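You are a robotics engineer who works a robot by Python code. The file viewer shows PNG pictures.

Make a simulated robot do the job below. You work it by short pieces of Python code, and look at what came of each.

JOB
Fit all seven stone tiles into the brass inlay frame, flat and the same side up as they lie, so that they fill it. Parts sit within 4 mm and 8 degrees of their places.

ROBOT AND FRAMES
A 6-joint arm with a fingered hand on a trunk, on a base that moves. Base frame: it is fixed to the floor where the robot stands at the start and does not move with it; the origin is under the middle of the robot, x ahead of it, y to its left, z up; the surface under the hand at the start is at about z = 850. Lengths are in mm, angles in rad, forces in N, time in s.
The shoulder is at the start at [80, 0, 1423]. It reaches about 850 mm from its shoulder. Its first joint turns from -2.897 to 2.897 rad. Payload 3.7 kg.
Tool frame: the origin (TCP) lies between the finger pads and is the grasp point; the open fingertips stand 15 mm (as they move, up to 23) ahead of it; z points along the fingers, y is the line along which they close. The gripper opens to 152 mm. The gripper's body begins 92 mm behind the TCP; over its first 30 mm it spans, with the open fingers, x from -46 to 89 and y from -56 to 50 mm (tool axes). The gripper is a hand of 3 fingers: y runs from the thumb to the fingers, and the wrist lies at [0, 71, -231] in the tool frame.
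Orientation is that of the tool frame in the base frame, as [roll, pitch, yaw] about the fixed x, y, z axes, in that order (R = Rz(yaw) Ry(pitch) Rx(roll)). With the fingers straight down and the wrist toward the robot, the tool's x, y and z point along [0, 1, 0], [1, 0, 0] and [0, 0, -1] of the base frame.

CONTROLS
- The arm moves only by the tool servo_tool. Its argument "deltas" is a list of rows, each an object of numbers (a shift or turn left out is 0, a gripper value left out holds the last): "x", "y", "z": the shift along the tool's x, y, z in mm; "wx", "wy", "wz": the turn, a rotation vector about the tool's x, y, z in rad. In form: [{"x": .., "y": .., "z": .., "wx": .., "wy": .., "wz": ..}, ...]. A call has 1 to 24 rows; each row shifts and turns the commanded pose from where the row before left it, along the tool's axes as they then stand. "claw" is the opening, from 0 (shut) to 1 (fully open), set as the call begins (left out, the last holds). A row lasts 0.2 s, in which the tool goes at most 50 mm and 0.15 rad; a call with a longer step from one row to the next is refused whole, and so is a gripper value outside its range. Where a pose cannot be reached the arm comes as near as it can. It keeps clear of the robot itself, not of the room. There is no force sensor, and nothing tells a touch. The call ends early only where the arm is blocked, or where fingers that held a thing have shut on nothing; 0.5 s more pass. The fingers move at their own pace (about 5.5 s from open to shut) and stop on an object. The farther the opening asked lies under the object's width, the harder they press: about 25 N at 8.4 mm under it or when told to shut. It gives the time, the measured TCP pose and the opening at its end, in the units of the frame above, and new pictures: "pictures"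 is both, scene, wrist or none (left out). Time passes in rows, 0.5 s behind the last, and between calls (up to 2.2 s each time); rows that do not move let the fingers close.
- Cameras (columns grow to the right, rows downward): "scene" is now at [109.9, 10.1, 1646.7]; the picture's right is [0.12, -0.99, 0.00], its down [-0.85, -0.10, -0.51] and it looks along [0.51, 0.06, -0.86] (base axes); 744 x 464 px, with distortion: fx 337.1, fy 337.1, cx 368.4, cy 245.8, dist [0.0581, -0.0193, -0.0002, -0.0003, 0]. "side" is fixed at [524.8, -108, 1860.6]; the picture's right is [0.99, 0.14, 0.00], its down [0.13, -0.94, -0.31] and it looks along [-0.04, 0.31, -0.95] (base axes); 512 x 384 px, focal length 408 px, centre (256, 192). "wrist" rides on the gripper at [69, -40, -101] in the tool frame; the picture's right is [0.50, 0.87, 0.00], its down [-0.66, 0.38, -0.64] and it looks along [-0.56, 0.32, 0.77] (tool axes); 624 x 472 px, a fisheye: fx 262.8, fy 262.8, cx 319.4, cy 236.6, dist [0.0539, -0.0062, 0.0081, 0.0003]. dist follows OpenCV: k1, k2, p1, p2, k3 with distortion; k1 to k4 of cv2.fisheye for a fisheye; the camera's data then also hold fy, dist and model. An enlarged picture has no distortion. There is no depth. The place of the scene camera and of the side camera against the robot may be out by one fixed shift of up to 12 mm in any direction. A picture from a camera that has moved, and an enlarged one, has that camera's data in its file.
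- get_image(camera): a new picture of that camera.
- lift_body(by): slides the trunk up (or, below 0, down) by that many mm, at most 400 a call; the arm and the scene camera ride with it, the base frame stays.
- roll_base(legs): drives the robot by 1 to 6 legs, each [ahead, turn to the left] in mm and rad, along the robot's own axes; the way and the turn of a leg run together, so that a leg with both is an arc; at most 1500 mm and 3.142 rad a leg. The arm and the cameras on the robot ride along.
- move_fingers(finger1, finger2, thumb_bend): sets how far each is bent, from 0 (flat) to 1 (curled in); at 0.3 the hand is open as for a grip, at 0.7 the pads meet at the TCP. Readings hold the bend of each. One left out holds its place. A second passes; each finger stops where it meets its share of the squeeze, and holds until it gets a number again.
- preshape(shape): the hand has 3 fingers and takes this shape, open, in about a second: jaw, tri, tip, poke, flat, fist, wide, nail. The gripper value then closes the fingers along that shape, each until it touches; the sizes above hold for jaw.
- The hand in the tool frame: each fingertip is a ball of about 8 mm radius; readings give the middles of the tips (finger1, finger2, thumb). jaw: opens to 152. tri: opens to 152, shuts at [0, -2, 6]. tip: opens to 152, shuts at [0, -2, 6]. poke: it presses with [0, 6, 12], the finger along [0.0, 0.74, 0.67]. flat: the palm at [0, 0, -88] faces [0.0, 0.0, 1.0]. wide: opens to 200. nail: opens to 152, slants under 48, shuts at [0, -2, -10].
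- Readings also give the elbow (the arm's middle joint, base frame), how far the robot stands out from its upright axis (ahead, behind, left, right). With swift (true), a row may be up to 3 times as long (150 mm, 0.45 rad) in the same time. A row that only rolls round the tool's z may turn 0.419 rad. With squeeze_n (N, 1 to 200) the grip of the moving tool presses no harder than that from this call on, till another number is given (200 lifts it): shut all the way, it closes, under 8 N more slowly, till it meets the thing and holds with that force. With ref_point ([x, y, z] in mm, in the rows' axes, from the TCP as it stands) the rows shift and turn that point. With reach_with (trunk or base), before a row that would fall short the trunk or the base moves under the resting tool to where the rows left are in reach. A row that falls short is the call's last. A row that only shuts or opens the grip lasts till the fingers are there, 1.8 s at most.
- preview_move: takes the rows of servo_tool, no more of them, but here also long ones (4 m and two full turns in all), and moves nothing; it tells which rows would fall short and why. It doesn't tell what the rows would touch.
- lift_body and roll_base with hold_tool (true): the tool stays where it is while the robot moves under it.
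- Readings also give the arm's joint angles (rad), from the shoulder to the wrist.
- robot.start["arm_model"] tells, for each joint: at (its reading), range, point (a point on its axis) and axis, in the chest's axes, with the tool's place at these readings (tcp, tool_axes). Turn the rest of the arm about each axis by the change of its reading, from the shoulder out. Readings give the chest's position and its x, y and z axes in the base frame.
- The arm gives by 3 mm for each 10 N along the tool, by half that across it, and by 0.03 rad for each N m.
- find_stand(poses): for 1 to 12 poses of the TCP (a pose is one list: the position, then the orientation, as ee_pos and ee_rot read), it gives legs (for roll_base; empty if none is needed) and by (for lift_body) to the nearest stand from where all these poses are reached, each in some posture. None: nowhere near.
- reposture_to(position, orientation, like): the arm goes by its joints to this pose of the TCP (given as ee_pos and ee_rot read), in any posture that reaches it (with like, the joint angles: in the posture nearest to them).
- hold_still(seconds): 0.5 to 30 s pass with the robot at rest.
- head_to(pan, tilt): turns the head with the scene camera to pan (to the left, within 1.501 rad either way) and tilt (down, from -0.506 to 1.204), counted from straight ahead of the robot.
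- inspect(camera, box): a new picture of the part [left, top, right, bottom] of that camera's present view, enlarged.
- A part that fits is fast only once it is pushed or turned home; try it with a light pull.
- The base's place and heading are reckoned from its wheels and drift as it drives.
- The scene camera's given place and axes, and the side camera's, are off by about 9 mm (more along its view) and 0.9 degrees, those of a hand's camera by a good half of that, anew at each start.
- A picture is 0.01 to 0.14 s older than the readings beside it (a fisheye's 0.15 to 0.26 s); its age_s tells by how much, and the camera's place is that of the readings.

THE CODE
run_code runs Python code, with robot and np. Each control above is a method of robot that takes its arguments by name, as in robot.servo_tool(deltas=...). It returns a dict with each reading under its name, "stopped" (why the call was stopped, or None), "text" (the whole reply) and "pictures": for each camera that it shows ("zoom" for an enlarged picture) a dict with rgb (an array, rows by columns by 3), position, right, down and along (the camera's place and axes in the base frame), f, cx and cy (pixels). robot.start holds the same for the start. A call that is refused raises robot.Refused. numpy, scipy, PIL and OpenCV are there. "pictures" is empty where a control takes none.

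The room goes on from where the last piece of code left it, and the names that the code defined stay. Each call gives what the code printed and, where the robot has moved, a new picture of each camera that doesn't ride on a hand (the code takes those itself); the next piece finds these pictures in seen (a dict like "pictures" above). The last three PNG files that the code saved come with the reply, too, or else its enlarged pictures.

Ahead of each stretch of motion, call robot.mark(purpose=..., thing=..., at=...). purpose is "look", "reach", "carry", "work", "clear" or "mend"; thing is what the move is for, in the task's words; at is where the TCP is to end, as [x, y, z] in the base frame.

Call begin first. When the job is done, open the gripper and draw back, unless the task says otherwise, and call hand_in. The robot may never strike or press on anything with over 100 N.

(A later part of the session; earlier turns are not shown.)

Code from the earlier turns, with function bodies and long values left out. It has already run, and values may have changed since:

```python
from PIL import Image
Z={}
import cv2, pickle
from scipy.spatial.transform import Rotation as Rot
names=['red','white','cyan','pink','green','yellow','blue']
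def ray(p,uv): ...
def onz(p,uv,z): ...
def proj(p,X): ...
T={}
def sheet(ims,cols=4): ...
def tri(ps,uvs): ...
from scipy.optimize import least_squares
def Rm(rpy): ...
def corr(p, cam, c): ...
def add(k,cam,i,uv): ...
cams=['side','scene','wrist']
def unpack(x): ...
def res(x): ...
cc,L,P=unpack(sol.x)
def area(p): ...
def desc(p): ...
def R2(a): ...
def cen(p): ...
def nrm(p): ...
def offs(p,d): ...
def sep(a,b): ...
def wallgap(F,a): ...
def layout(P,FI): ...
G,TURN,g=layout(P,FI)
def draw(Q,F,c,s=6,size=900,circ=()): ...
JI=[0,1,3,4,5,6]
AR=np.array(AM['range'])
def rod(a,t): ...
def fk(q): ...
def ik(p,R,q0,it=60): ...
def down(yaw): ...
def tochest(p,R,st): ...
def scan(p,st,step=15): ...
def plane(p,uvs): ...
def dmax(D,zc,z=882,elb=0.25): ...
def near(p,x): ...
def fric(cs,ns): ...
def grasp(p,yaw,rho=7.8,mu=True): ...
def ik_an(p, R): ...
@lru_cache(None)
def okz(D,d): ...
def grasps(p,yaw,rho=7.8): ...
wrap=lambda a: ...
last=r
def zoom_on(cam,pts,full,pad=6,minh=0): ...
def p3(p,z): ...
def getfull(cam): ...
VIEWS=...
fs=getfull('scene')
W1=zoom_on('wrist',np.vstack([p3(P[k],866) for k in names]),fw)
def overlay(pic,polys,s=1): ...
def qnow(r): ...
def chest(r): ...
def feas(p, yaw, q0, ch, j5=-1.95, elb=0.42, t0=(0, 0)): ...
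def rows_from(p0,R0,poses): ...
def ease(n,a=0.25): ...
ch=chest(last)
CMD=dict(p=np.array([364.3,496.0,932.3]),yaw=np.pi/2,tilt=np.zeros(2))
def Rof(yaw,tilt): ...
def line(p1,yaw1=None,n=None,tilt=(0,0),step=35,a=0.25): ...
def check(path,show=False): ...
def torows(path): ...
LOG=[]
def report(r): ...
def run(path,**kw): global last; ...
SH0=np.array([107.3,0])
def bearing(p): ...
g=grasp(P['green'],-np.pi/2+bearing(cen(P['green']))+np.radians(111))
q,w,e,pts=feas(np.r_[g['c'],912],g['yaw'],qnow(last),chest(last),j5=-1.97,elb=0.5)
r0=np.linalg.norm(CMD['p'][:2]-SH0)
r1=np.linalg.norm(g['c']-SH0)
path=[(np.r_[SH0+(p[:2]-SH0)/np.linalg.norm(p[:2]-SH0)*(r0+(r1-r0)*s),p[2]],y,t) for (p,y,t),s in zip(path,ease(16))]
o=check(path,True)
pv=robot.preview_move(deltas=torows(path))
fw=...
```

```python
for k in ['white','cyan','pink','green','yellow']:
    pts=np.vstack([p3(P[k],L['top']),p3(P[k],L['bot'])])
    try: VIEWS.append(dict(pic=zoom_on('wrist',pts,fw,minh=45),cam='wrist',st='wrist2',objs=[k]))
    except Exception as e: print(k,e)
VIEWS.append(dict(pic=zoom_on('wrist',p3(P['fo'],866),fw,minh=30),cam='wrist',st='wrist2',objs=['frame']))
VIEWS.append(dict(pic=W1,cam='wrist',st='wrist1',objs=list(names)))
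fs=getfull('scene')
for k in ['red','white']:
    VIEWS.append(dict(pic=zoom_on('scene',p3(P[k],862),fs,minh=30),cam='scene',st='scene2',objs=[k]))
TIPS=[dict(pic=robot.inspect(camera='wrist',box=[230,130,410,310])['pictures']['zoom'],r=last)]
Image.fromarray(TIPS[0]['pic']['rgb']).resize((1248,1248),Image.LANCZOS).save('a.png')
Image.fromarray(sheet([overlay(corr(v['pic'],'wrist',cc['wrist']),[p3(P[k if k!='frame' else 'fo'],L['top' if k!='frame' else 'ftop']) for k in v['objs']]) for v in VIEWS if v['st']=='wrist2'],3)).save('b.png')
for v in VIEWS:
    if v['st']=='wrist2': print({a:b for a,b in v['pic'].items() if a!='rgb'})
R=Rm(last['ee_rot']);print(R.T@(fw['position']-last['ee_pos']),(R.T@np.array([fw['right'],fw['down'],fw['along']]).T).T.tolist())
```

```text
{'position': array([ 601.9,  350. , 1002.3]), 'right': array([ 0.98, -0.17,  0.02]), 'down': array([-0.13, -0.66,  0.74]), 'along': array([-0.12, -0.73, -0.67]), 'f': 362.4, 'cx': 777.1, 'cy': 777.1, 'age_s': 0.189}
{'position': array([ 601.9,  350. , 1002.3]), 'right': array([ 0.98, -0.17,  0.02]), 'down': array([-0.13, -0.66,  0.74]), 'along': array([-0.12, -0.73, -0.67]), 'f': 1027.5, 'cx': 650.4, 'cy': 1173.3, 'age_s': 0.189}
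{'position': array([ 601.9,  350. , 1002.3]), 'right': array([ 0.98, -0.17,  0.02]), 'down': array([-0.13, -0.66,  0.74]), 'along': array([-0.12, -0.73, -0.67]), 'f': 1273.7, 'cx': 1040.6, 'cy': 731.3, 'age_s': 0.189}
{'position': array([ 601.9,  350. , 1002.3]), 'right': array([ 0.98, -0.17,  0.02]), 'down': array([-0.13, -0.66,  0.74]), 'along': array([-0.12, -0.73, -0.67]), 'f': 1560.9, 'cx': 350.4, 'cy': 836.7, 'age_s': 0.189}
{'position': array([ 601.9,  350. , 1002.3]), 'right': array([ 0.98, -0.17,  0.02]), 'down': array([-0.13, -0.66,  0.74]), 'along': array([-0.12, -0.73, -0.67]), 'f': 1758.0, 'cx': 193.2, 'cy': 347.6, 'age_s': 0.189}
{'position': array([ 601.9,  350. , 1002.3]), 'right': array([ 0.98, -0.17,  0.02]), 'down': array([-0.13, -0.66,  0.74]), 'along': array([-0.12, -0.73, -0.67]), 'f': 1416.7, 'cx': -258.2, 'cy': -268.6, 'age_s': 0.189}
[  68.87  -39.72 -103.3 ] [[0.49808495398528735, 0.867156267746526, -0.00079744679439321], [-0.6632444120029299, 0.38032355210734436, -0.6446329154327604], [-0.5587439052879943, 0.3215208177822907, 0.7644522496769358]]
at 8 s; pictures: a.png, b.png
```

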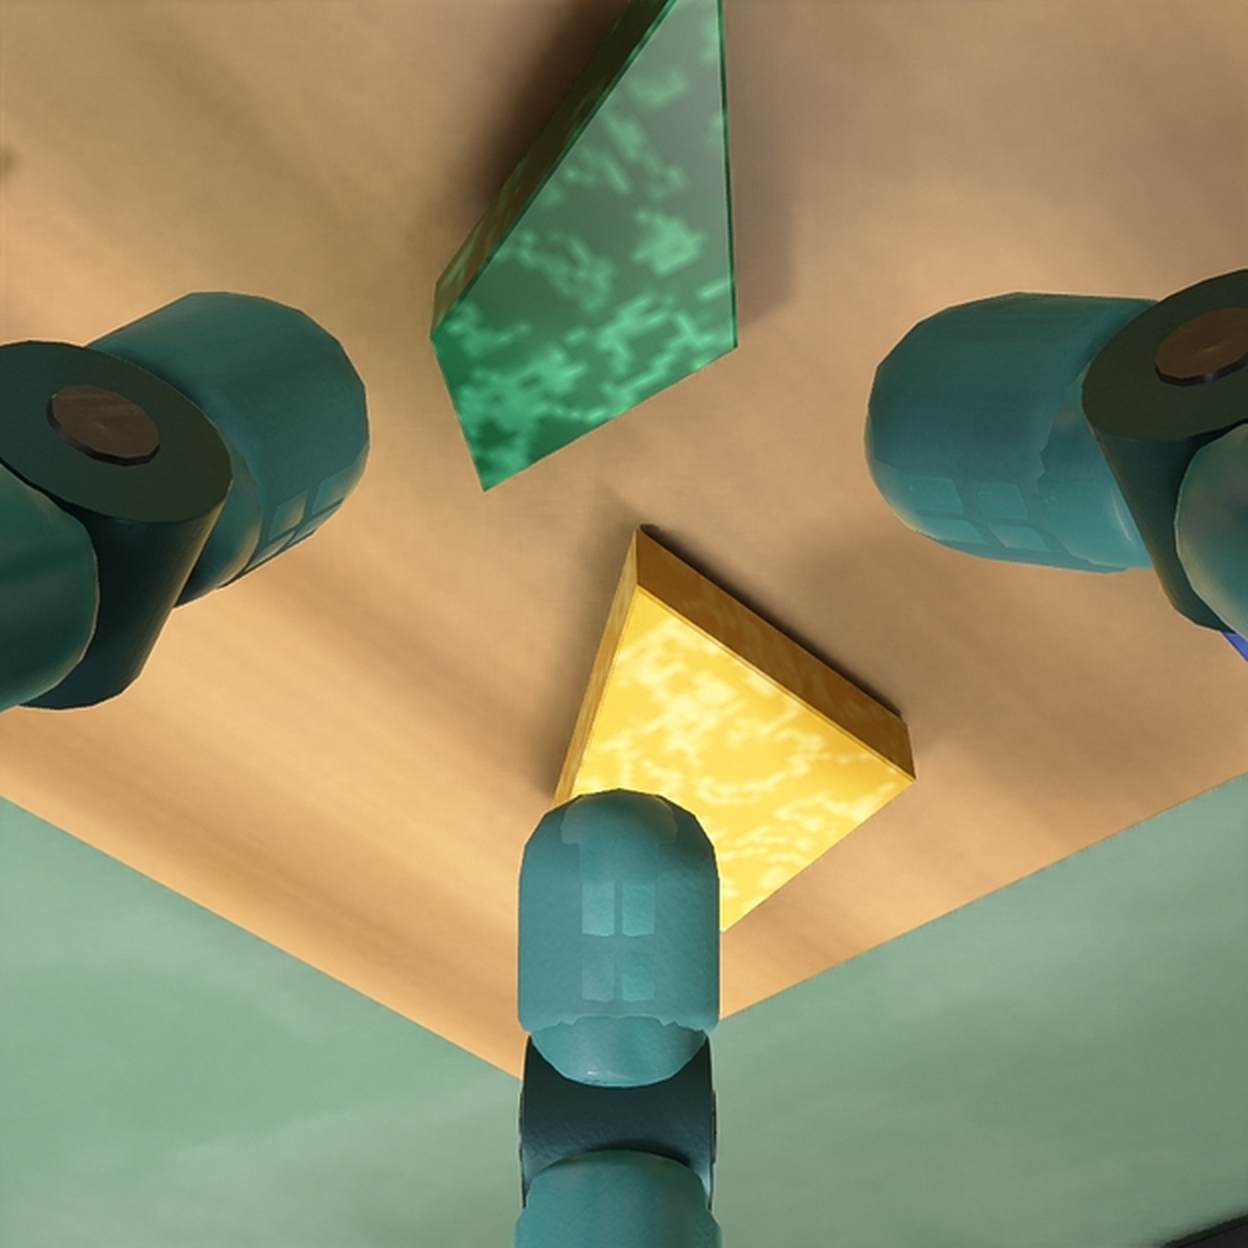

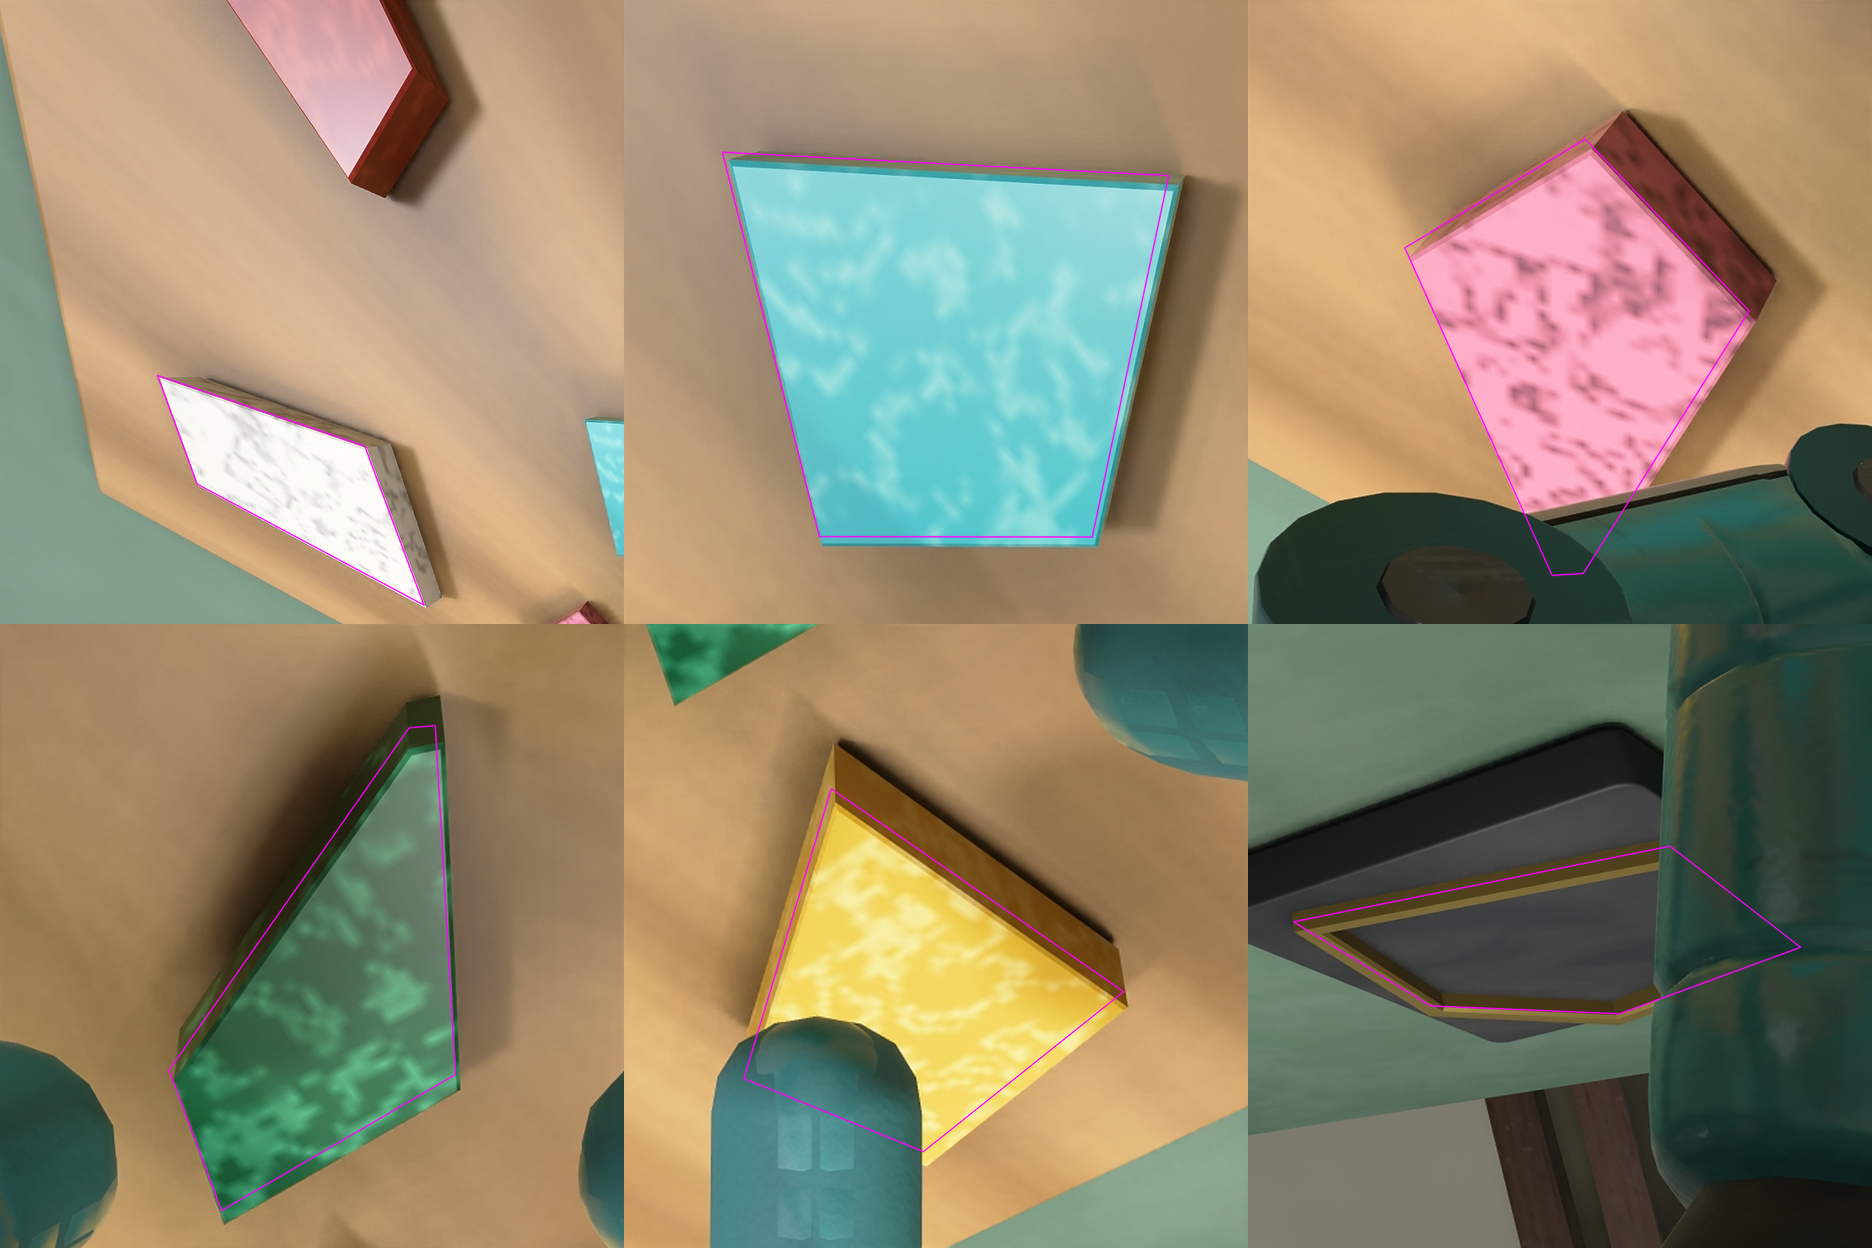

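```python
BEV=0.4
def tile_edges(p,zb,zt,C):
    # edges of a tile seen from C (tile's own axes): list of (kind,i,sigma)
    n=nrm(p);dist=((C[:2]-p)*n).sum(1);l=desc(p)[0];o=[]
    for i in range(len(p)):
        el=np.degrees(np.arctan2(dist[i],C[2]-zt))
        if el>9: o+=[('mid',i,0.25),('bot',i,0.25)]
        elif el>0: o+=[('mid',i,0.5)]
        elif el>-45: o+=[('low',i,0.08)]
        else: o+=[('up',i,0.08)]
        if dist[i]*dist[i-1]<0: o+=[('vert',i,0.15)]
    return o
def tile_geo(p,zb,zt):
    g={'bot':p3(p,zb),'low':p3(p,zt-BEV),'mid':p3(offs(p,-BEV/2),zt-BEV/2),'up':p3(offs(p,-BEV),zt)}
    o={k:np.stack([v,np.roll(v,-1,0)],1) for k,v in g.items()};o['vert']=np.stack([g['bot'],g['low']],1);return o
def frame_edges(p,C,zt):
    n=nrm(p);dist=((C[:2]-p)*n).sum(1);o=[]
    for i in range(5):
        el=np.degrees(np.arctan2(dist[i],C[2]-zt));eli=np.degrees(np.arctan2(dist[i]+6,C[2]-zt))
        o+=[('otop',i,0.08 if (el<0 or el>15) else 0.4)]
        if el>20:o+=[('obot',i,0.3)]
        if eli>55:o+=[('itop',i,0.1)]
        elif 0<eli<35:o+=[('ich',i,0.1)]
        elif eli<-15:o+=[('ich',i,0.2),('ibot',i,0.25)]
    return o
def frame_geo(p,zb,zt,w,cw,chh):
    g={'otop':p3(p,zt),'obot':p3(p,zb),'itop':p3(offs(p,-(w-cw)),zt),'ich':p3(offs(p,-w),zt-chh),'ibot':p3(offs(p,-w),zb)}
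    return {k:np.stack([v,np.roll(v,-1,0)],1) for k,v in g.items()}
def prep(pic):
    if 'g' not in pic:
        im=cv2.cvtColor(pic['rgb'],cv2.COLOR_RGB2LAB).astype(np.float32)*[1,1.5,1.5];im=cv2.GaussianBlur(im,(0,0),0.9)
        pic['g']=[cv2.Sobel(im,-1,1,0,ksize=3).astype(np.float32)/8,cv2.Sobel(im,-1,0,1,ksize=3).astype(np.float32)/8]
    return pic['g']
def samp(pic,pts,n):
    gx,gy=prep(pic);sh_=pts.shape[:-1];pts=pts.reshape(-1,sh_[-1],2).astype(np.float32)
    a=cv2.remap(gx,pts[...,0],pts[...,1],cv2.INTER_LINEAR);b=cv2.remap(gy,pts[...,0],pts[...,1],cv2.INTER_LINEAR)
    return np.maximum(np.linalg.norm(a*n[0]+b*n[1],axis=-1)-1.0*np.linalg.norm(a*n[1]-b*n[0],axis=-1),0).reshape(sh_)
PO=0.5 # pixel centre offset
def seg2d(pic,cam,E,N=40):
    if ((E-cam['position'])@cam['along']).min()<5: return None
    a,b=proj(cam,E)-PO;l=np.linalg.norm(b-a)
    if l<12: return None
    m=min(0.25,4/l);s=np.linspace(m,1-m,N);pts=a+(b-a)*s[:,None];H,W=pic['rgb'].shape[:2]
    ok=(pts>3).all(1)&(pts<[W-4,H-4]).all(1)
    if 'mask' in pic: ok&=~pic['mask'][np.clip(pts[:,1].astype(int),0,H-1),np.clip(pts[:,0].astype(int),0,W-1)]
    if ok.sum()<8: return None
    return pts[ok],np.array([-(b-a)[1],(b-a)[0]])/l,l
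def coarse(pic,cam,Es,w):
    g=np.arange(-w,w+0.1,1.0);D=np.stack(np.meshgrid(g,g),-1).reshape(-1,2);sc_=np.zeros(len(D))
    for E in Es:
        s=seg2d(pic,cam,E,20)
        if s: sc_+=np.sqrt(samp(pic,s[0][None]+D[:,None],s[1])).sum(1)*np.sqrt(s[2])
    return D[sc_.argmax()]
def measure(pic,cam,E,w=4,shift=(0,0)):
    s=seg2d(pic,cam,E)
    if not s: return None
    pts,n,l=s;pts=pts+shift;o=np.arange(-w-1,w+1.01,0.25);M=samp(pic,pts[:,None]+o[None,:,None]*n,n)
    u=np.linalg.norm(pts-pts[0],axis=1);u/=u[-1];g=np.arange(-w,w+0.1,0.5);A,B=[x.ravel() for x in np.meshgrid(g,g)]
    I=np.round((A[:,None]+(B-A)[:,None]*u+w+1)*4).astype(int);sc_=np.sqrt(M[np.arange(len(u)),I]).mean(1)*(1-0.15*(A*A+B*B)/(2*w*w));j=sc_.argmax()
    K=np.clip(I[j][:,None]+np.arange(-4,5),0,len(o)-1);V=M[np.arange(len(u))[:,None],K];pk=V.max(1);ok=(pk>max(1.5,0.3*np.percentile(pk,75)))&(V.argmax(1)>0)&(V.argmax(1)<8)
    if ok.sum()<8: return None
    Vw=np.maximum(V-0.75*pk[:,None],1e-6);y=(Vw*o[K]).sum(1)/Vw.sum(1)
    for _ in range(3):
        c=np.polyfit(u[ok],y[ok],1);ok&=np.abs(np.polyval(c,u)-y)<0.6
        if ok.sum()<8: return None
    ii=np.where(ok)[0];ii=ii[[len(ii)//8,-1-len(ii)//8]]
    return pts[ii]+np.polyval(c,u[ii])[:,None]*n+PO,ok.sum()/40
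def camray(pic,uv):
    d=np.c_[(uv-[pic['cx'],pic['cy']])/pic['f'],np.ones(len(uv))];return d/np.linalg.norm(d,axis=1)[:,None]
def edge_res(C,A,E,D):
    # C (n,3), A (n,3,3) camera axes as columns, E (n,2,3), D (n,2,3) rays in camera axes -> mm
    n=np.cross(E[:,0]-C,E[:,1]-C);n/=np.linalg.norm(n,axis=1)[:,None]
    return np.einsum('nij,nkj,ni->nk',A,D,n)*np.linalg.norm(E.mean(1)-C,axis=1)[:,None]
def axes(c): return np.array([c['right'],c['down'],c['along']]).T
M_={'P'+k:P[k].copy() for k in names};M_['Pframe']=P['fo'].copy();M_['L']=np.array([856.,866,863.2,868.1,5.9,1.0,1.0])
for c in cams: M_['c'+c]=cc[c].copy()
M_['odo']=np.zeros(3)
def camof(M,v):
    c=corr(corr(v['pic'],0,M.get('s'+v['st'],np.zeros(6))),0,M['c'+v['cam']])
    if v['st'] in('scene0','wrist0'):
        B=Rm([0,0,M['odo'][2]]);c['position']=B@c['position']+[*M['odo'][:2],0]
        for k in('right','down','along'): c[k]=B@c[k]
    return c
def geoof(M,k):
    Lv=M['L'];return frame_geo(M['Pframe'],*Lv[2:7]) if k=='frame' else tile_geo(M['P'+k],Lv[0],Lv[1])
def observe(M,v,cw=0,w=3):
    cam=camof(M,v);v['obs']=[]
    for k in v['objs']:
        g=geoof(M,k);es=frame_edges(M['Pframe'],cam['position'],M['L'][3]) if k=='frame' else tile_edges(M['P'+k],*M['L'][:2],cam['position'])
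        s=coarse(v['pic'],cam,[g[a][i] for a,i,_ in es],cw) if cw else (0,0)
        for a,i,sg in es:
            m=measure(v['pic'],cam,g[a][i],w,s)
            if m:
                mmpx=np.linalg.norm(g[a][i].mean(0)-cam['position'])/v['pic']['f']
                v['obs'].append((k,a,i,np.hypot(sg,0.4*mmpx)/m[1]**0.7,m[0]))
def solve(M,keys,fun,**kw):
    sz=[M[k].size for k in keys];o=np.r_[0,np.cumsum(sz)]
    def un(x):
        N=dict(M)
        for k,a,b in zip(keys,o[:-1],o[1:]): N[k]=x[a:b].reshape(M[k].shape)
        return N
    s=least_squares(lambda x:fun(un(x)),np.concatenate([M[k].ravel() for k in keys]),x_scale='jac',max_nfev=kw.get('n',15))
    sd_=np.sqrt(np.diag(np.linalg.pinv(s.jac.T@s.jac,rcond=1e-18)));return un(s.x),un(sd_),s
rob=lambda r:np.sign(r)*np.sqrt(4*np.log1p(r*r/4))
EXTRA=[]
def ba_res(M):
    geo={k:geoof(M,k) for k in names+['frame']};cs={};C=[];A=[];E=[];D=[];Sg=[]
    for v in VIEWS:
        if v['st'] not in cs: c=camof(M,v);cs[v['st']]=(c['position'],axes(c))
        for k,a,i,sg,uv in v['obs']: C.append(cs[v['st']][0]);A.append(cs[v['st']][1]);E.append(geo[k][a][i]);Sg.append(sg)
    r=[rob(edge_res(np.array(C),np.array(A),np.array(E),BA_D)/np.array(Sg)[:,None]).ravel()]
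    r+=[M['cside']/[9,9,11,.01,.01,.01],M['cscene']/[9,9,11,.01,.01,.01],M['cwrist']/[2.5,2.5,3.5,.006,.006,.006],M['odo']/[1,0.5,0.001],(M['L'][5:]-1)/0.3]
    r+=[M['s'+s]/([0.7,0.7,0.7,.0015,.0015,.0015]) for s in cs]
    r+=[((M['P'+k]-M['P'+k].mean(0))-(P[k]-P[k].mean(0))).ravel()/1.0 for k in names]
    return np.concatenate(r+[f(M) for f in EXTRA])
def ba(n=8):
    global M_,BA_D,SD
    for v in VIEWS: M_.setdefault('s'+v['st'],np.zeros(6))
    BA_D=np.array([camray(v['pic'],o[4]) for v in VIEWS for o in v['obs']])
    M_,SD,s=solve(M_,list(M_),ba_res,n=n);print('n',len(BA_D),'rms',np.sqrt(np.mean(s.fun**2)),'L',M_['L'],SD['L'])
    for k in M_:
        if k[0] in'cs': print(k,M_[k][:3],M_[k][3:]*1000,'+-',SD[k][:3],SD[k][3:]*1000)
    print('odo',M_['odo']*[1,1,1000])
import time;t0=time.time()
for v in VIEWS: observe(M_,v,cw=(22 if v['st'] in('wrist2',) else 9 if v['st']=='wrist1' else 4),w=4)
ba();print(time.time()-t0)
for v in VIEWS: observe(M_,v,w=3)
ba();print(time.time()-t0)
def showv(M,v,s=1):
    cam=camof(M,v);im=cv2.resize(v['pic']['rgb'],None,fx=s,fy=s,interpolation=cv2.INTER_CUBIC)
    for k,a,i,sg,uv in v['obs']:
        e=proj(cam,geoof(M,k)[a][i])*s-0.5;cv2.line(im,*[tuple(int(x) for x in np.round(q*16)) for q in e],(255,0,255),1,cv2.LINE_AA,4)
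        for q in uv*s-0.5: cv2.circle(im,tuple(int(x) for x in np.round(q*16)),40,(255,255,0),1,cv2.LINE_AA,4)
    return im
Image.fromarray(sheet([showv(M_,v) for v in VIEWS if v['st']=='wrist2'],3)).save('b.png')
```

```text
n 351 rms 0.565953259244092 L [858.8  868.71 865.69 870.88   5.63   0.84   1.24] [2.85 2.85 2.86 2.85 0.06 0.24 0.09]
cside [-2.54  8.56  2.15] [ 5.38 -4.55 -4.72] +- [2.87 2.96 3.65] [2.53 2.73 3.33]
cscene [1.57 3.05 5.02] [-13.72   1.53 -11.96] +- [1.73 2.38 2.68] [1.58 2.22 2.8 ]
cwrist [-4.24  4.23  3.08] [-7.03 -7.77 -6.34] +- [1.69 2.13 2.49] [1.01 2.3  2.45]
sside0 [-0.   -0.02  0.01] [ 0.06 -0.06 -0.06] +- [0.7 0.7 0.7] [1.48 1.48 1.48]
sscene0 [ 0.1  -0.23  0.67] [0.17 0.26 0.14] +- [0.59 0.62 0.55] [1.04 1.01 1.01]
swrist0 [-0.5  -0.04 -0.94] [-2.67 -0.36  2.11] +- [0.58 0.55 0.56] [1.   1.07 1.05]
sscene1 [-0.05  0.19 -0.42] [-0.06 -0.06 -0.02] +- [0.56 0.6  0.52] [1.02 0.98 0.96]
swrist2 [-0.58 -0.04  0.05] [-1.27  0.44 -0.95] +- [0.66 0.58 0.59] [1.07 1.1  1.05]
swrist1 [0.14 0.4  0.9 ] [-1.38 -0.64 -0.93] +- [0.57 0.53 0.51] [0.99 1.08 1.03]
sscene2 [-0.11  0.11 -0.21] [-0.47 -0.38  0.21] +- [0.62 0.62 0.63] [1.1  1.06 1.09]
odo [-0.92  0.24 -0.1 ]
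4.06983757019043
n 353 rms 0.5095607226150481 L [857.94 867.83 864.8  870.01   5.65   0.83   1.25] [2.85 2.85 2.86 2.85 0.06 0.24 0.09]
cside [-1.4   5.42 -0.1 ] [ 3.14 -4.3  -4.08] +- [2.85 2.92 3.65] [2.48 2.71 3.32]
cscene [0.1  3.3  4.14] [-12.63   2.49 -11.28] +- [1.72 2.37 2.67] [1.54 2.2  2.8 ]
cwrist [-3.05  2.86  2.22] [-8.61 -7.42 -5.57] +- [1.69 2.13 2.49] [1.   2.29 2.44]
sside0 [-0.01  0.03 -0.  ] [ 0.07 -0.1  -0.09] +- [0.7 0.7 0.7] [1.48 1.48 1.48]
sscene0 [ 0.02 -0.09  0.33] [ 0.24  0.33 -0.01] +- [0.59 0.62 0.55] [1.04 1.   1.01]
swrist0 [-0.34  0.11 -1.05] [-1.05 -0.13  2.19] +- [0.58 0.55 0.56] [0.99 1.07 1.05]
sscene1 [ 0.06  0.07 -0.18] [-0.1  -0.06 -0.22] +- [0.56 0.59 0.52] [1.02 0.98 0.96]
swrist2 [-0.51 -0.29 -0.05] [ 0.21  0.04 -1.4 ] +- [0.66 0.58 0.59] [1.07 1.1  1.04]
swrist1 [0.61 0.4  1.19] [ 0.3  -0.38 -1.13] +- [0.56 0.53 0.51] [0.98 1.08 1.03]
sscene2 [-0.07  0.04 -0.13] [-0.42 -0.22 -0.02] +- [0.61 0.62 0.63] [1.1  1.06 1.09]
odo [-0.71  0.18  0.04]
7.109157562255859
at 8 s; pictures: b.png
```

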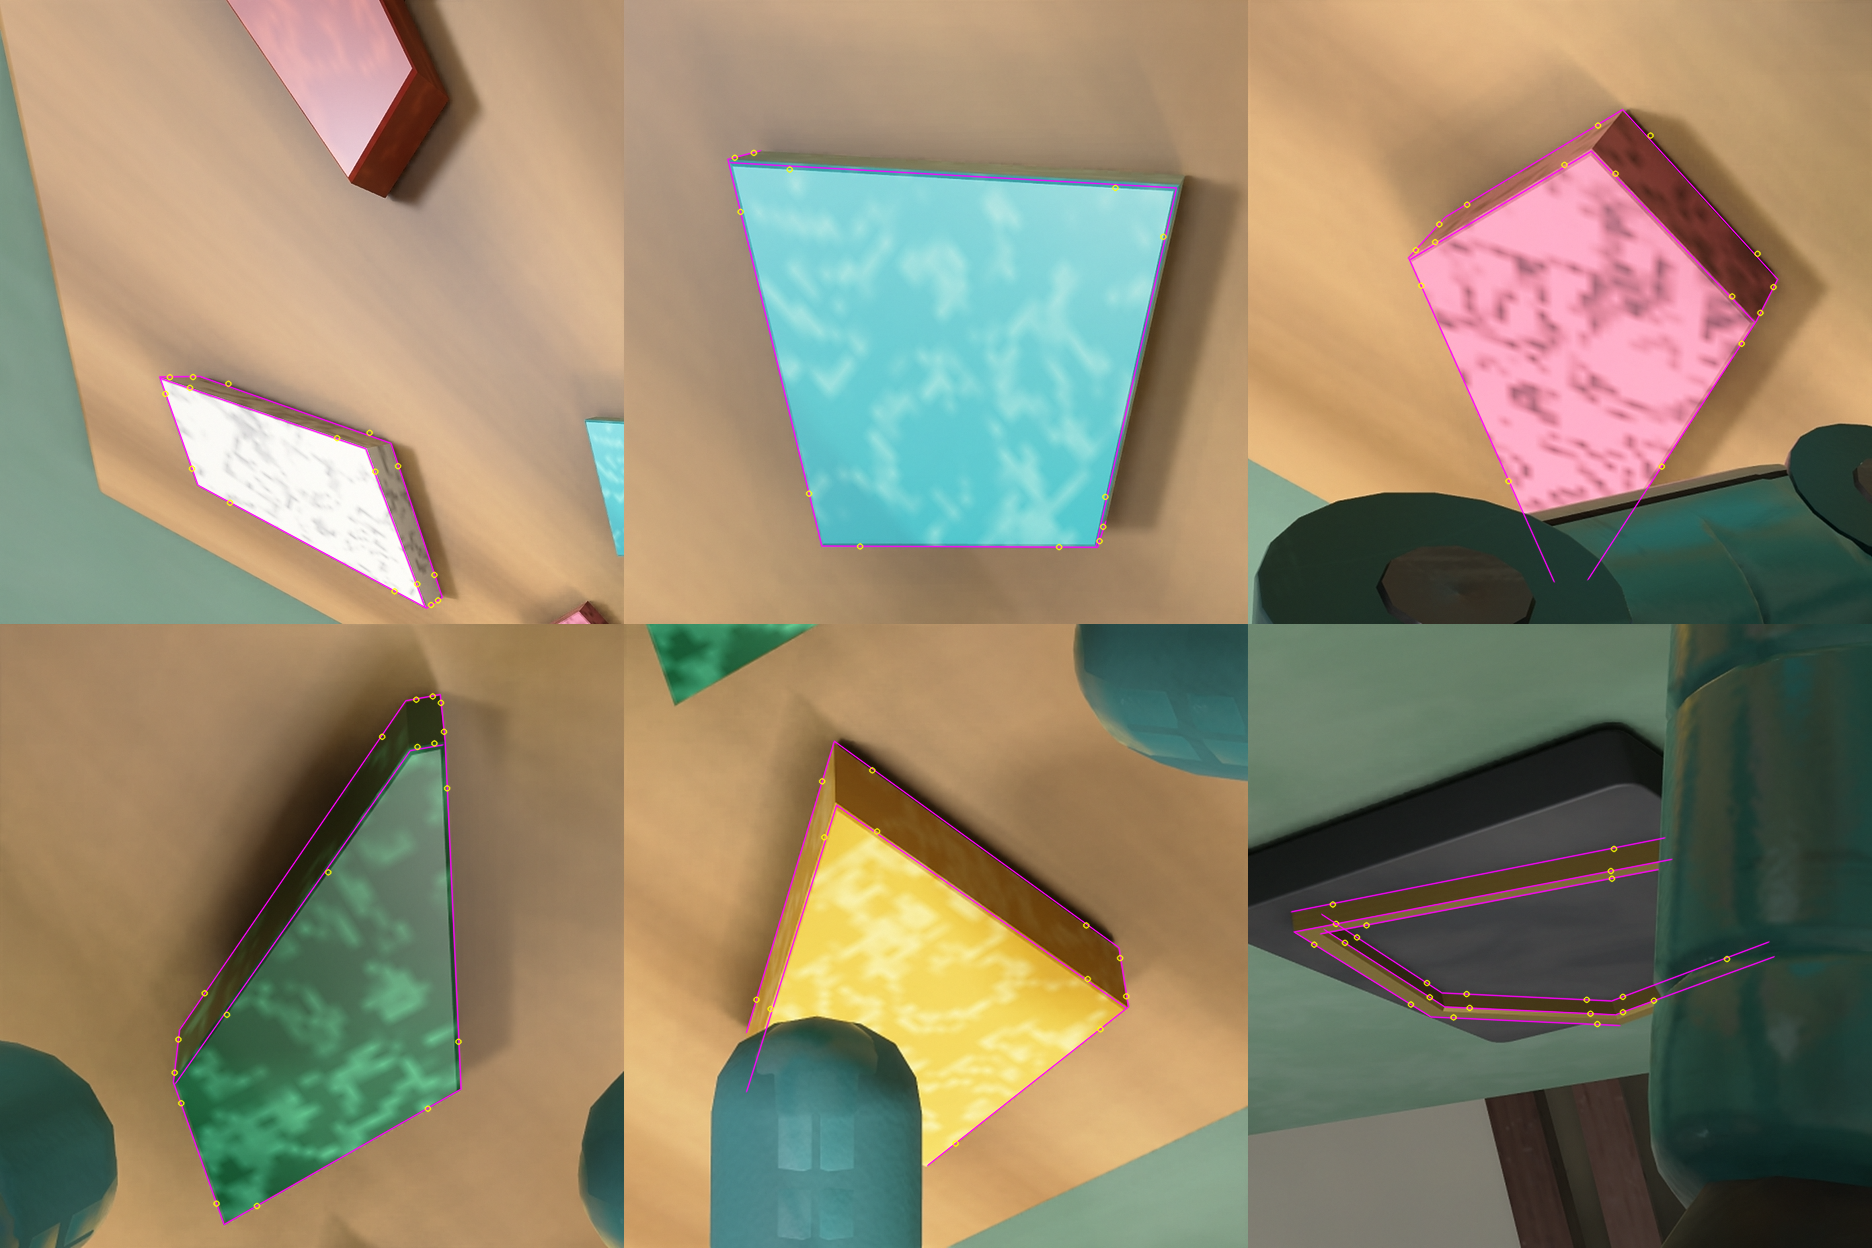

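```python
rr=robot.get_image(camera='wrist');print(rr['text'],rr.keys())
a30=np.radians(30);a40=np.radians(40)
WN=dict(position=np.array([68.9,-39.8,-101.]),right=np.array([np.sin(a30),np.cos(a30),0]),down=np.array([-np.cos(a40)*np.cos(a30),np.cos(a40)*np.sin(a30),-np.sin(a40)]),along=np.array([-np.sin(a40)*np.cos(a30),np.sin(a40)*np.sin(a30),np.cos(a40)]))
po=[robot.inspect(camera='wrist',box=b)['pictures']['zoom'] for b in([110,110,200,200],[440,110,530,200],[280,285,360,365])]
tp=TIPS[0]['pic'];ft=np.array(last['fingertips']);f0=np.array(robot.start['fingertips'])
SIL=[(ft[2],camray(tp,np.array([(232,293),(274,302),(308,322),(345,358),(364,398),(369,440),(356,488)])/2)),
(ft[0],camray(tp,np.array([(958,302),(917,323),(877,368),(866,424),(867,460),(880,496),(908,526),(953,549)])/2)),
(ft[1],camray(tp,np.array([(519,875),(528,840),(556,806),(590,791),(620,789),(655,795),(691,812),(712,848),(719,885)])/2)),
(f0[1],camray(po[2],np.array([(1466,150),(1471,129),(1488,105),(1533,81),(1555,78),(1580,82),(1622,106),(1639,128),(1645,153)])-[1248,0])),
(f0[2],camray(po[0],np.array([(325,203),(362,197),(412,200),(462,218),(499,251),(519,293),(521,318)],float))),
(f0[0],camray(po[1],np.array([(920,208),(880,200),(828,202),(781,221),(742,255),(723,297),(721,320)],float)-[624,0]))]
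def sil_res(M):
    c=corr(WN,0,M['cwrist']);A=axes(c);r=[]
    for X,D in SIL: r+=list((np.linalg.norm(np.cross(D@A.T,X-c['position']),axis=1)-M['rad'][0])/0.5)
    return np.array(r)
m,sd_,s=solve(dict(cwrist=np.zeros(6),rad=np.array([8.])),['cwrist','rad'],lambda M:np.r_[sil_res(M),(M['cwrist'][3:]-[-.008,-.0075,-.005])/[.001,.002,.002]],n=40)
print(m['cwrist'][:3],m['cwrist'][3:]*1000,m['rad'],sd_);print(sil_res(m)*0.5)
M_['rad']=np.array([8.5]);EXTRA=[sil_res];ba(25)
print(corr(WN,0,M_['cwrist'])['position'])
def ballview(pic,tips,rad,s=2):
    c=corr({**pic,**WN},0,M_['cwrist']);po=[]
    for X in tips:
        d=X-c['position'];d/=np.linalg.norm(d);u=np.cross(d,[0,0,1]);u/=np.linalg.norm(u);v=np.cross(d,u);t=np.linspace(0,2*np.pi,24,endpoint=False)
        po.append(X+rad*(np.cos(t)[:,None]*u+np.sin(t)[:,None]*v))
    return overlay(c,po,s)
Image.fromarray(ballview(tp,ft,8.3)).save('a.png')
```

```text
taken dict_keys(['stopped', 'text', 'taken', 'pictures'])
[ 0.88  2.43 -1.1 ] [-8.01 -5.76 -7.06] [9.16] {'cwrist': array([0.3 , 0.21, 0.32, 0.  , 0.  , 0.  ]), 'rad': array([0.1])}
[-0.26 -0.68 -1.03 -0.98 -0.79 -0.47 -0.07 -0.65 -0.91 -0.96 -1.16 -0.78 -0.35 -0.08  0.37  0.05 -0.2  -0.6  -1.03 -1.3  -1.14 -0.38 -0.25  0.1   0.21  0.49
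  0.5   0.34  0.41  0.41  0.66  0.82  0.56  1.49  1.04  0.92  1.08  0.9   0.41  0.03  0.11 -0.24  0.08  0.52  0.96  0.97  0.9 ]
n 353 rms 0.6056081842912283 L [858.83 868.77 865.69 870.93   5.68   0.83   1.25] [0.69 0.68 0.72 0.71 0.06 0.24 0.09]
cside [ 2.99  3.86 -6.1 ] [ 3.23 -4.66 -6.15] +- [2.49 2.43 2.36] [2.47 2.59 2.15]
cscene [ 0.21 -1.03  1.44] [-12.56   1.36 -13.17] +- [1.54 1.31 1.6 ] [1.53 1.71 1.6 ]
cwrist [ 0.82  2.35 -1.09] [-8.52 -5.45 -7.4 ] +- [0.22 0.21 0.32] [0.96 1.34 1.17]
sside0 [ 0.02  0.02 -0.02] [ 0.07 -0.1  -0.14] +- [0.7 0.7 0.7] [1.48 1.48 1.48]
sscene0 [-0.02 -0.2  -0.03] [ 0.48  0.14 -0.11] +- [0.58 0.62 0.53] [1.04 1.   1.01]
swrist0 [-0.52  0.62 -1.18] [-1.26 -0.52  2.24] +- [0.57 0.52 0.56] [0.96 1.05 1.04]
sscene1 [0.08 0.13 0.1 ] [-0.22 -0.04 -0.14] +- [0.56 0.59 0.51] [1.02 0.98 0.96]
swrist2 [-0.78 -1.   -0.54] [ 0.3  -0.32 -0.97] +- [0.6  0.49 0.55] [1.04 1.08 0.99]
swrist1 [0.42 0.6  1.71] [ 0.32 -0.96 -0.95] +- [0.51 0.51 0.48] [0.96 1.05 1.01]
sscene2 [-0.06  0.07 -0.07] [-0.54 -0.07 -0.05] +- [0.61 0.62 0.63] [1.09 1.06 1.09]
odo [-0.9   0.01 -0.22]
[  68.35  -38.54 -103.35]
at 8 s; pictures: a.png
```

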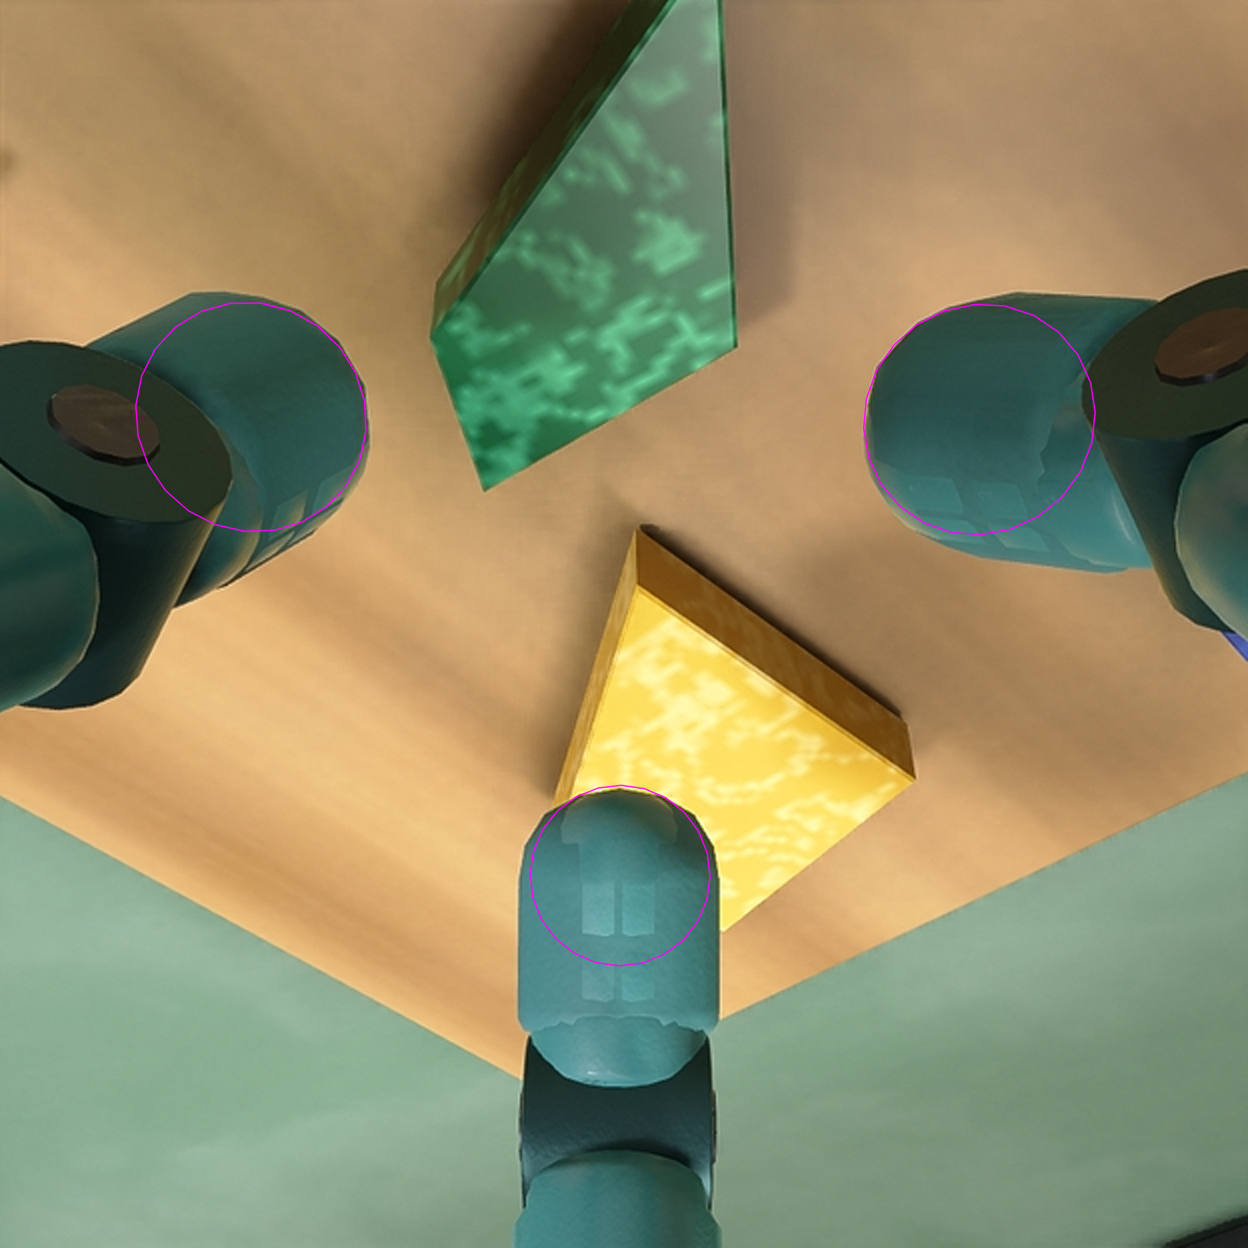

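```python
EXTRA=[lambda M:sil_res(M)/2.5,lambda M:np.array([(M['L'][0]-858)/1.5])];ba(20)
def tcp_of(c):
    # c: true camera pose -> tool pose
    w=corr(WN,0,M_['cwrist']);R=axes(c)@axes(w).T;return c['position']-R@w['position'],R
def perr(p,R): return p-CMD['p'],Rot.from_matrix(R@Rof(CMD['yaw'],CMD['tilt']).T).as_rotvec()*1000
v=[v for v in VIEWS if v['st']=='wrist2'][0];p,R=tcp_of(camof(M_,v));print('true-cmd',perr(p,R))
x,Rr,_,_=fk(qnow(last));print('fk-cmd',perr(x+[27.3,0,1266],Rr))
PT={k:M_['P'+k] for k in names};FI=offs(M_['Pframe'],-M_['L'][4]);G,TURN,gp=layout(PT,FI);print(gp[:46])
g=grasp(PT['green'],g['yaw'],rho=8);print(g)
zg=M_['L'][0]+11+6
path=line(np.r_[g['c'],zg],g['yaw'],n=7);check(path)
run(path,claw=38/152)
def look(st,ks,add=True,minh=45):
    fw=getfull('wrist');vs=[]
    for k in ks:
        pts=p3(M_['Pframe'],868) if k=='frame' else np.vstack([p3(M_['P'+k],858),p3(M_['P'+k],868)])
        uv=proj(fw,pts.mean(0))[0]
        if np.linalg.norm(uv-[319,236])>225 or uv[1]>360: continue
        vs.append(dict(pic=zoom_on('wrist',pts,fw,minh=minh),cam='wrist',st=st,objs=[k]))
    for v in vs: observe(M_,v,cw=20,w=4)
    VIEWS.extend(vs);return fw,vs
cc['wrist']=M_['cwrist']
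fw,vs=look('wrist3',['green','cyan','pink','white'])
ba();[observe(M_,v) for v in vs];ba()
p,R=tcp_of(camof(M_,vs[0]));print('true',p,'true-cmd',perr(p,R))
x,Rr,_,_=fk(qnow(last));print('fk-cmd',perr(x+[27.3,0,1266],Rr))
Image.fromarray(fw['rgb']).resize((1248,944),Image.LANCZOS).save('a.png');Image.fromarray(sheet([showv(M_,v) for v in vs],3)).save('b.png')
```

```text
n 353 rms 0.5225888551558195 L [858.51 868.46 865.39 870.62   5.68   0.83   1.25] [0.8  0.79 0.83 0.82 0.06 0.24 0.09]
cside [ 2.15  4.18 -6.08] [ 3.25 -4.21 -4.57] +- [2.56 2.45 2.45] [2.47 2.62 2.53]
cscene [-0.16 -0.36  1.2 ] [-12.61   2.22 -11.73] +- [1.6  1.4  1.73] [1.53 1.87 2.01]
cwrist [ 0.91  2.29 -0.82] [-8.56 -6.82 -6.03] +- [0.36 0.4  0.72] [0.99 1.68 1.7 ]
sside0 [ 0.01  0.03 -0.02] [ 0.07 -0.09 -0.1 ] +- [0.7 0.7 0.7] [1.48 1.48 1.48]
sscene0 [-0.02 -0.19 -0.06] [ 0.47  0.16 -0.06] +- [0.58 0.62 0.53] [1.04 1.   1.01]
swrist0 [-0.42  0.56 -1.22] [-1.22 -0.28  2.2 ] +- [0.57 0.52 0.56] [0.98 1.06 1.04]
sscene1 [0.08 0.13 0.13] [-0.21 -0.05 -0.14] +- [0.56 0.59 0.51] [1.02 0.98 0.96]
swrist2 [-0.87 -0.86 -0.29] [ 0.29 -0.22 -1.21] +- [0.61 0.5  0.56] [1.06 1.09 1.03]
swrist1 [0.57 0.52 1.69] [ 0.37 -0.7  -1.05] +- [0.53 0.5  0.48] [0.98 1.07 1.02]
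sscene2 [-0.06  0.06 -0.06] [-0.54 -0.07 -0.06] +- [0.61 0.62 0.63] [1.09 1.06 1.09]
odo [-0.84  0.07 -0.16]
true-cmd (array([ 0.19, -0.99,  0.73]), array([1.11, 2.64, 2.33]))
fk-cmd (array([ 0.5 , -2.16, -0.95]), array([0.92, 2.91, 1.62]))
[0.44 0.46 0.48 0.49 0.49 0.49 0.51 0.51 0.51 0.52 0.53 0.54 0.54 0.54 0.55 0.55 0.56 0.56 0.56 0.56 0.57 0.57 0.57 0.58 0.59 0.59 0.6  0.61 0.61 0.67 0.68
 0.68 0.71 0.72 0.73 0.74 0.75 0.75 0.77 0.8  0.85 0.85 0.86 0.9  0.9  0.92]
{'c': array([586.37, 259.29]), 'r': np.float64(21.453810494643875), 'tips': array([[606.54, 266.6 ],
       [582.62, 238.17],
       [569.96, 273.1 ]]), 'edges': [4, 3, 1], 'corner': array([13.36, 11.12, 10.49]), 'off': array([-24.62,  35.13,  -4.1 ]), 'mu': 0.0966796875, 'dc': np.float64(4.057655992458673), 'yaw': np.float64(0.8714064945456153)}
min [  -0.43    1.03    0.53    0.56   -1.98    1.23    0.   1120.16 1106.11  875.51    0.  ] 
max [  -0.38    1.14    0.62    0.65   -1.94    1.31    0.04 1154.46 1144.23  910.03    7.55]
t 9.5 stopped None pos [587.5, 257.8, 874.6] err [ 1.13 -1.49 -0.91] rot err mrad [0.38 0.45 2.59] gap 37.0 
 q [-0.379, 1.033, 0.0, 0.611, 0.653, -1.941, 1.225] chest [27.8, -0.1, 1265.1] 
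 tips [[22.9, 13.3, 6.1], [-23.7, 12.8, 6.2], [0.4, -27.2, 6.6]] [0.6, 0.61, 0.61]
n 370 rms 0.52977010380512 L [858.43 868.38 865.31 870.55   5.68   0.83   1.25] [0.75 0.74 0.78 0.77 0.06 0.24 0.09]
cside [ 2.16  4.19 -6.15] [ 3.23 -4.2  -4.59] +- [2.48 2.37 2.27] [2.44 2.6  2.42]
cscene [-0.14 -0.35  1.18] [-12.62   2.23 -11.75] +- [1.49 1.34 1.64] [1.52 1.82 1.89]
cwrist [ 0.88  2.32 -1.09] [-8.5  -6.89 -6.26] +- [0.35 0.4  0.71] [0.96 1.56 1.59]
sside0 [ 0.02  0.04 -0.03] [ 0.06 -0.09 -0.11] +- [0.7 0.7 0.7] [1.48 1.48 1.48]
sscene0 [-0.01 -0.18 -0.08] [ 0.46  0.16 -0.09] +- [0.58 0.62 0.52] [1.03 1.   1.01]
swrist0 [-0.39  0.53 -1.02] [-1.16 -0.23  2.32] +- [0.57 0.51 0.55] [0.96 1.05 1.01]
sscene1 [0.1  0.13 0.14] [-0.21 -0.04 -0.15] +- [0.56 0.59 0.5 ] [1.02 0.98 0.96]
swrist2 [-0.81 -0.93  0.02] [ 0.24 -0.1  -1.02] +- [0.47 0.42 0.44] [1.03 1.02 0.97]
swrist1 [0.61 0.47 1.9 ] [ 0.45 -0.7  -0.94] +- [0.52 0.47 0.46] [0.96 1.05 0.98]
sscene2 [-0.04  0.07 -0.07] [-0.53 -0.05 -0.07] +- [0.61 0.62 0.63] [1.09 1.06 1.09]
swrist3 [-1.04  0.45 -1.36] [ 0.31 -0.24 -0.82] +- [0.47 0.43 0.44] [1.37 1.28 1.18]
odo [-0.82  0.06 -0.18]
n 370 rms 0.5249912881958191 L [857.87 867.84 864.77 870.01   5.69   0.83   1.26] [0.75 0.74 0.78 0.77 0.06 0.24 0.09]
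cside [ 2.02  5.77 -7.08] [ 3.99 -3.88 -4.73] +- [2.48 2.37 2.27] [2.44 2.59 2.41]
cscene [ 1.14 -0.49  0.7 ] [-12.88   1.71 -11.77] +- [1.49 1.34 1.64] [1.52 1.82 1.89]
cwrist [ 1.02  2.35 -0.95] [-8.33 -7.52 -6.45] +- [0.35 0.4  0.71] [0.96 1.56 1.59]
sside0 [ 0.01  0.04 -0.03] [ 0.09 -0.09 -0.11] +- [0.7 0.7 0.7] [1.48 1.48 1.48]
sscene0 [ 0.02 -0.22 -0.18] [ 0.5   0.13 -0.03] +- [0.58 0.62 0.52] [1.03 1.   1.01]
swrist0 [-0.38  0.51 -1.15] [-1.3  -0.01  2.35] +- [0.57 0.51 0.55] [0.96 1.05 1.01]
sscene1 [0.05 0.15 0.22] [-0.23 -0.04 -0.16] +- [0.56 0.59 0.5 ] [1.02 0.98 0.96]
swrist2 [-0.44 -1.04  0.33] [ 0.03  0.42 -0.89] +- [0.47 0.42 0.44] [1.03 1.02 0.97]
swrist1 [0.6  0.3  1.95] [ 0.32 -0.52 -0.94] +- [0.52 0.47 0.46] [0.96 1.04 0.98]
sscene2 [-0.06  0.07 -0.04] [-0.56 -0.05 -0.07] +- [0.61 0.62 0.63] [1.09 1.06 1.09]
swrist3 [-0.5   0.47 -1.04] [ 0.4  -1.13 -0.61] +- [0.47 0.43 0.44] [1.36 1.28 1.16]
odo [-0.82  0.05 -0.17]
true [586.57 257.61 877.02] true-cmd (array([ 0.2 , -1.69,  1.5 ]), array([-0.02,  1.13,  2.79]))
fk-cmd (array([ 0.14, -1.32, -0.5 ]), array([1.17, 1.4 , 3.74]))
at 10 s; pictures: scene, side, a.png, b.png
```

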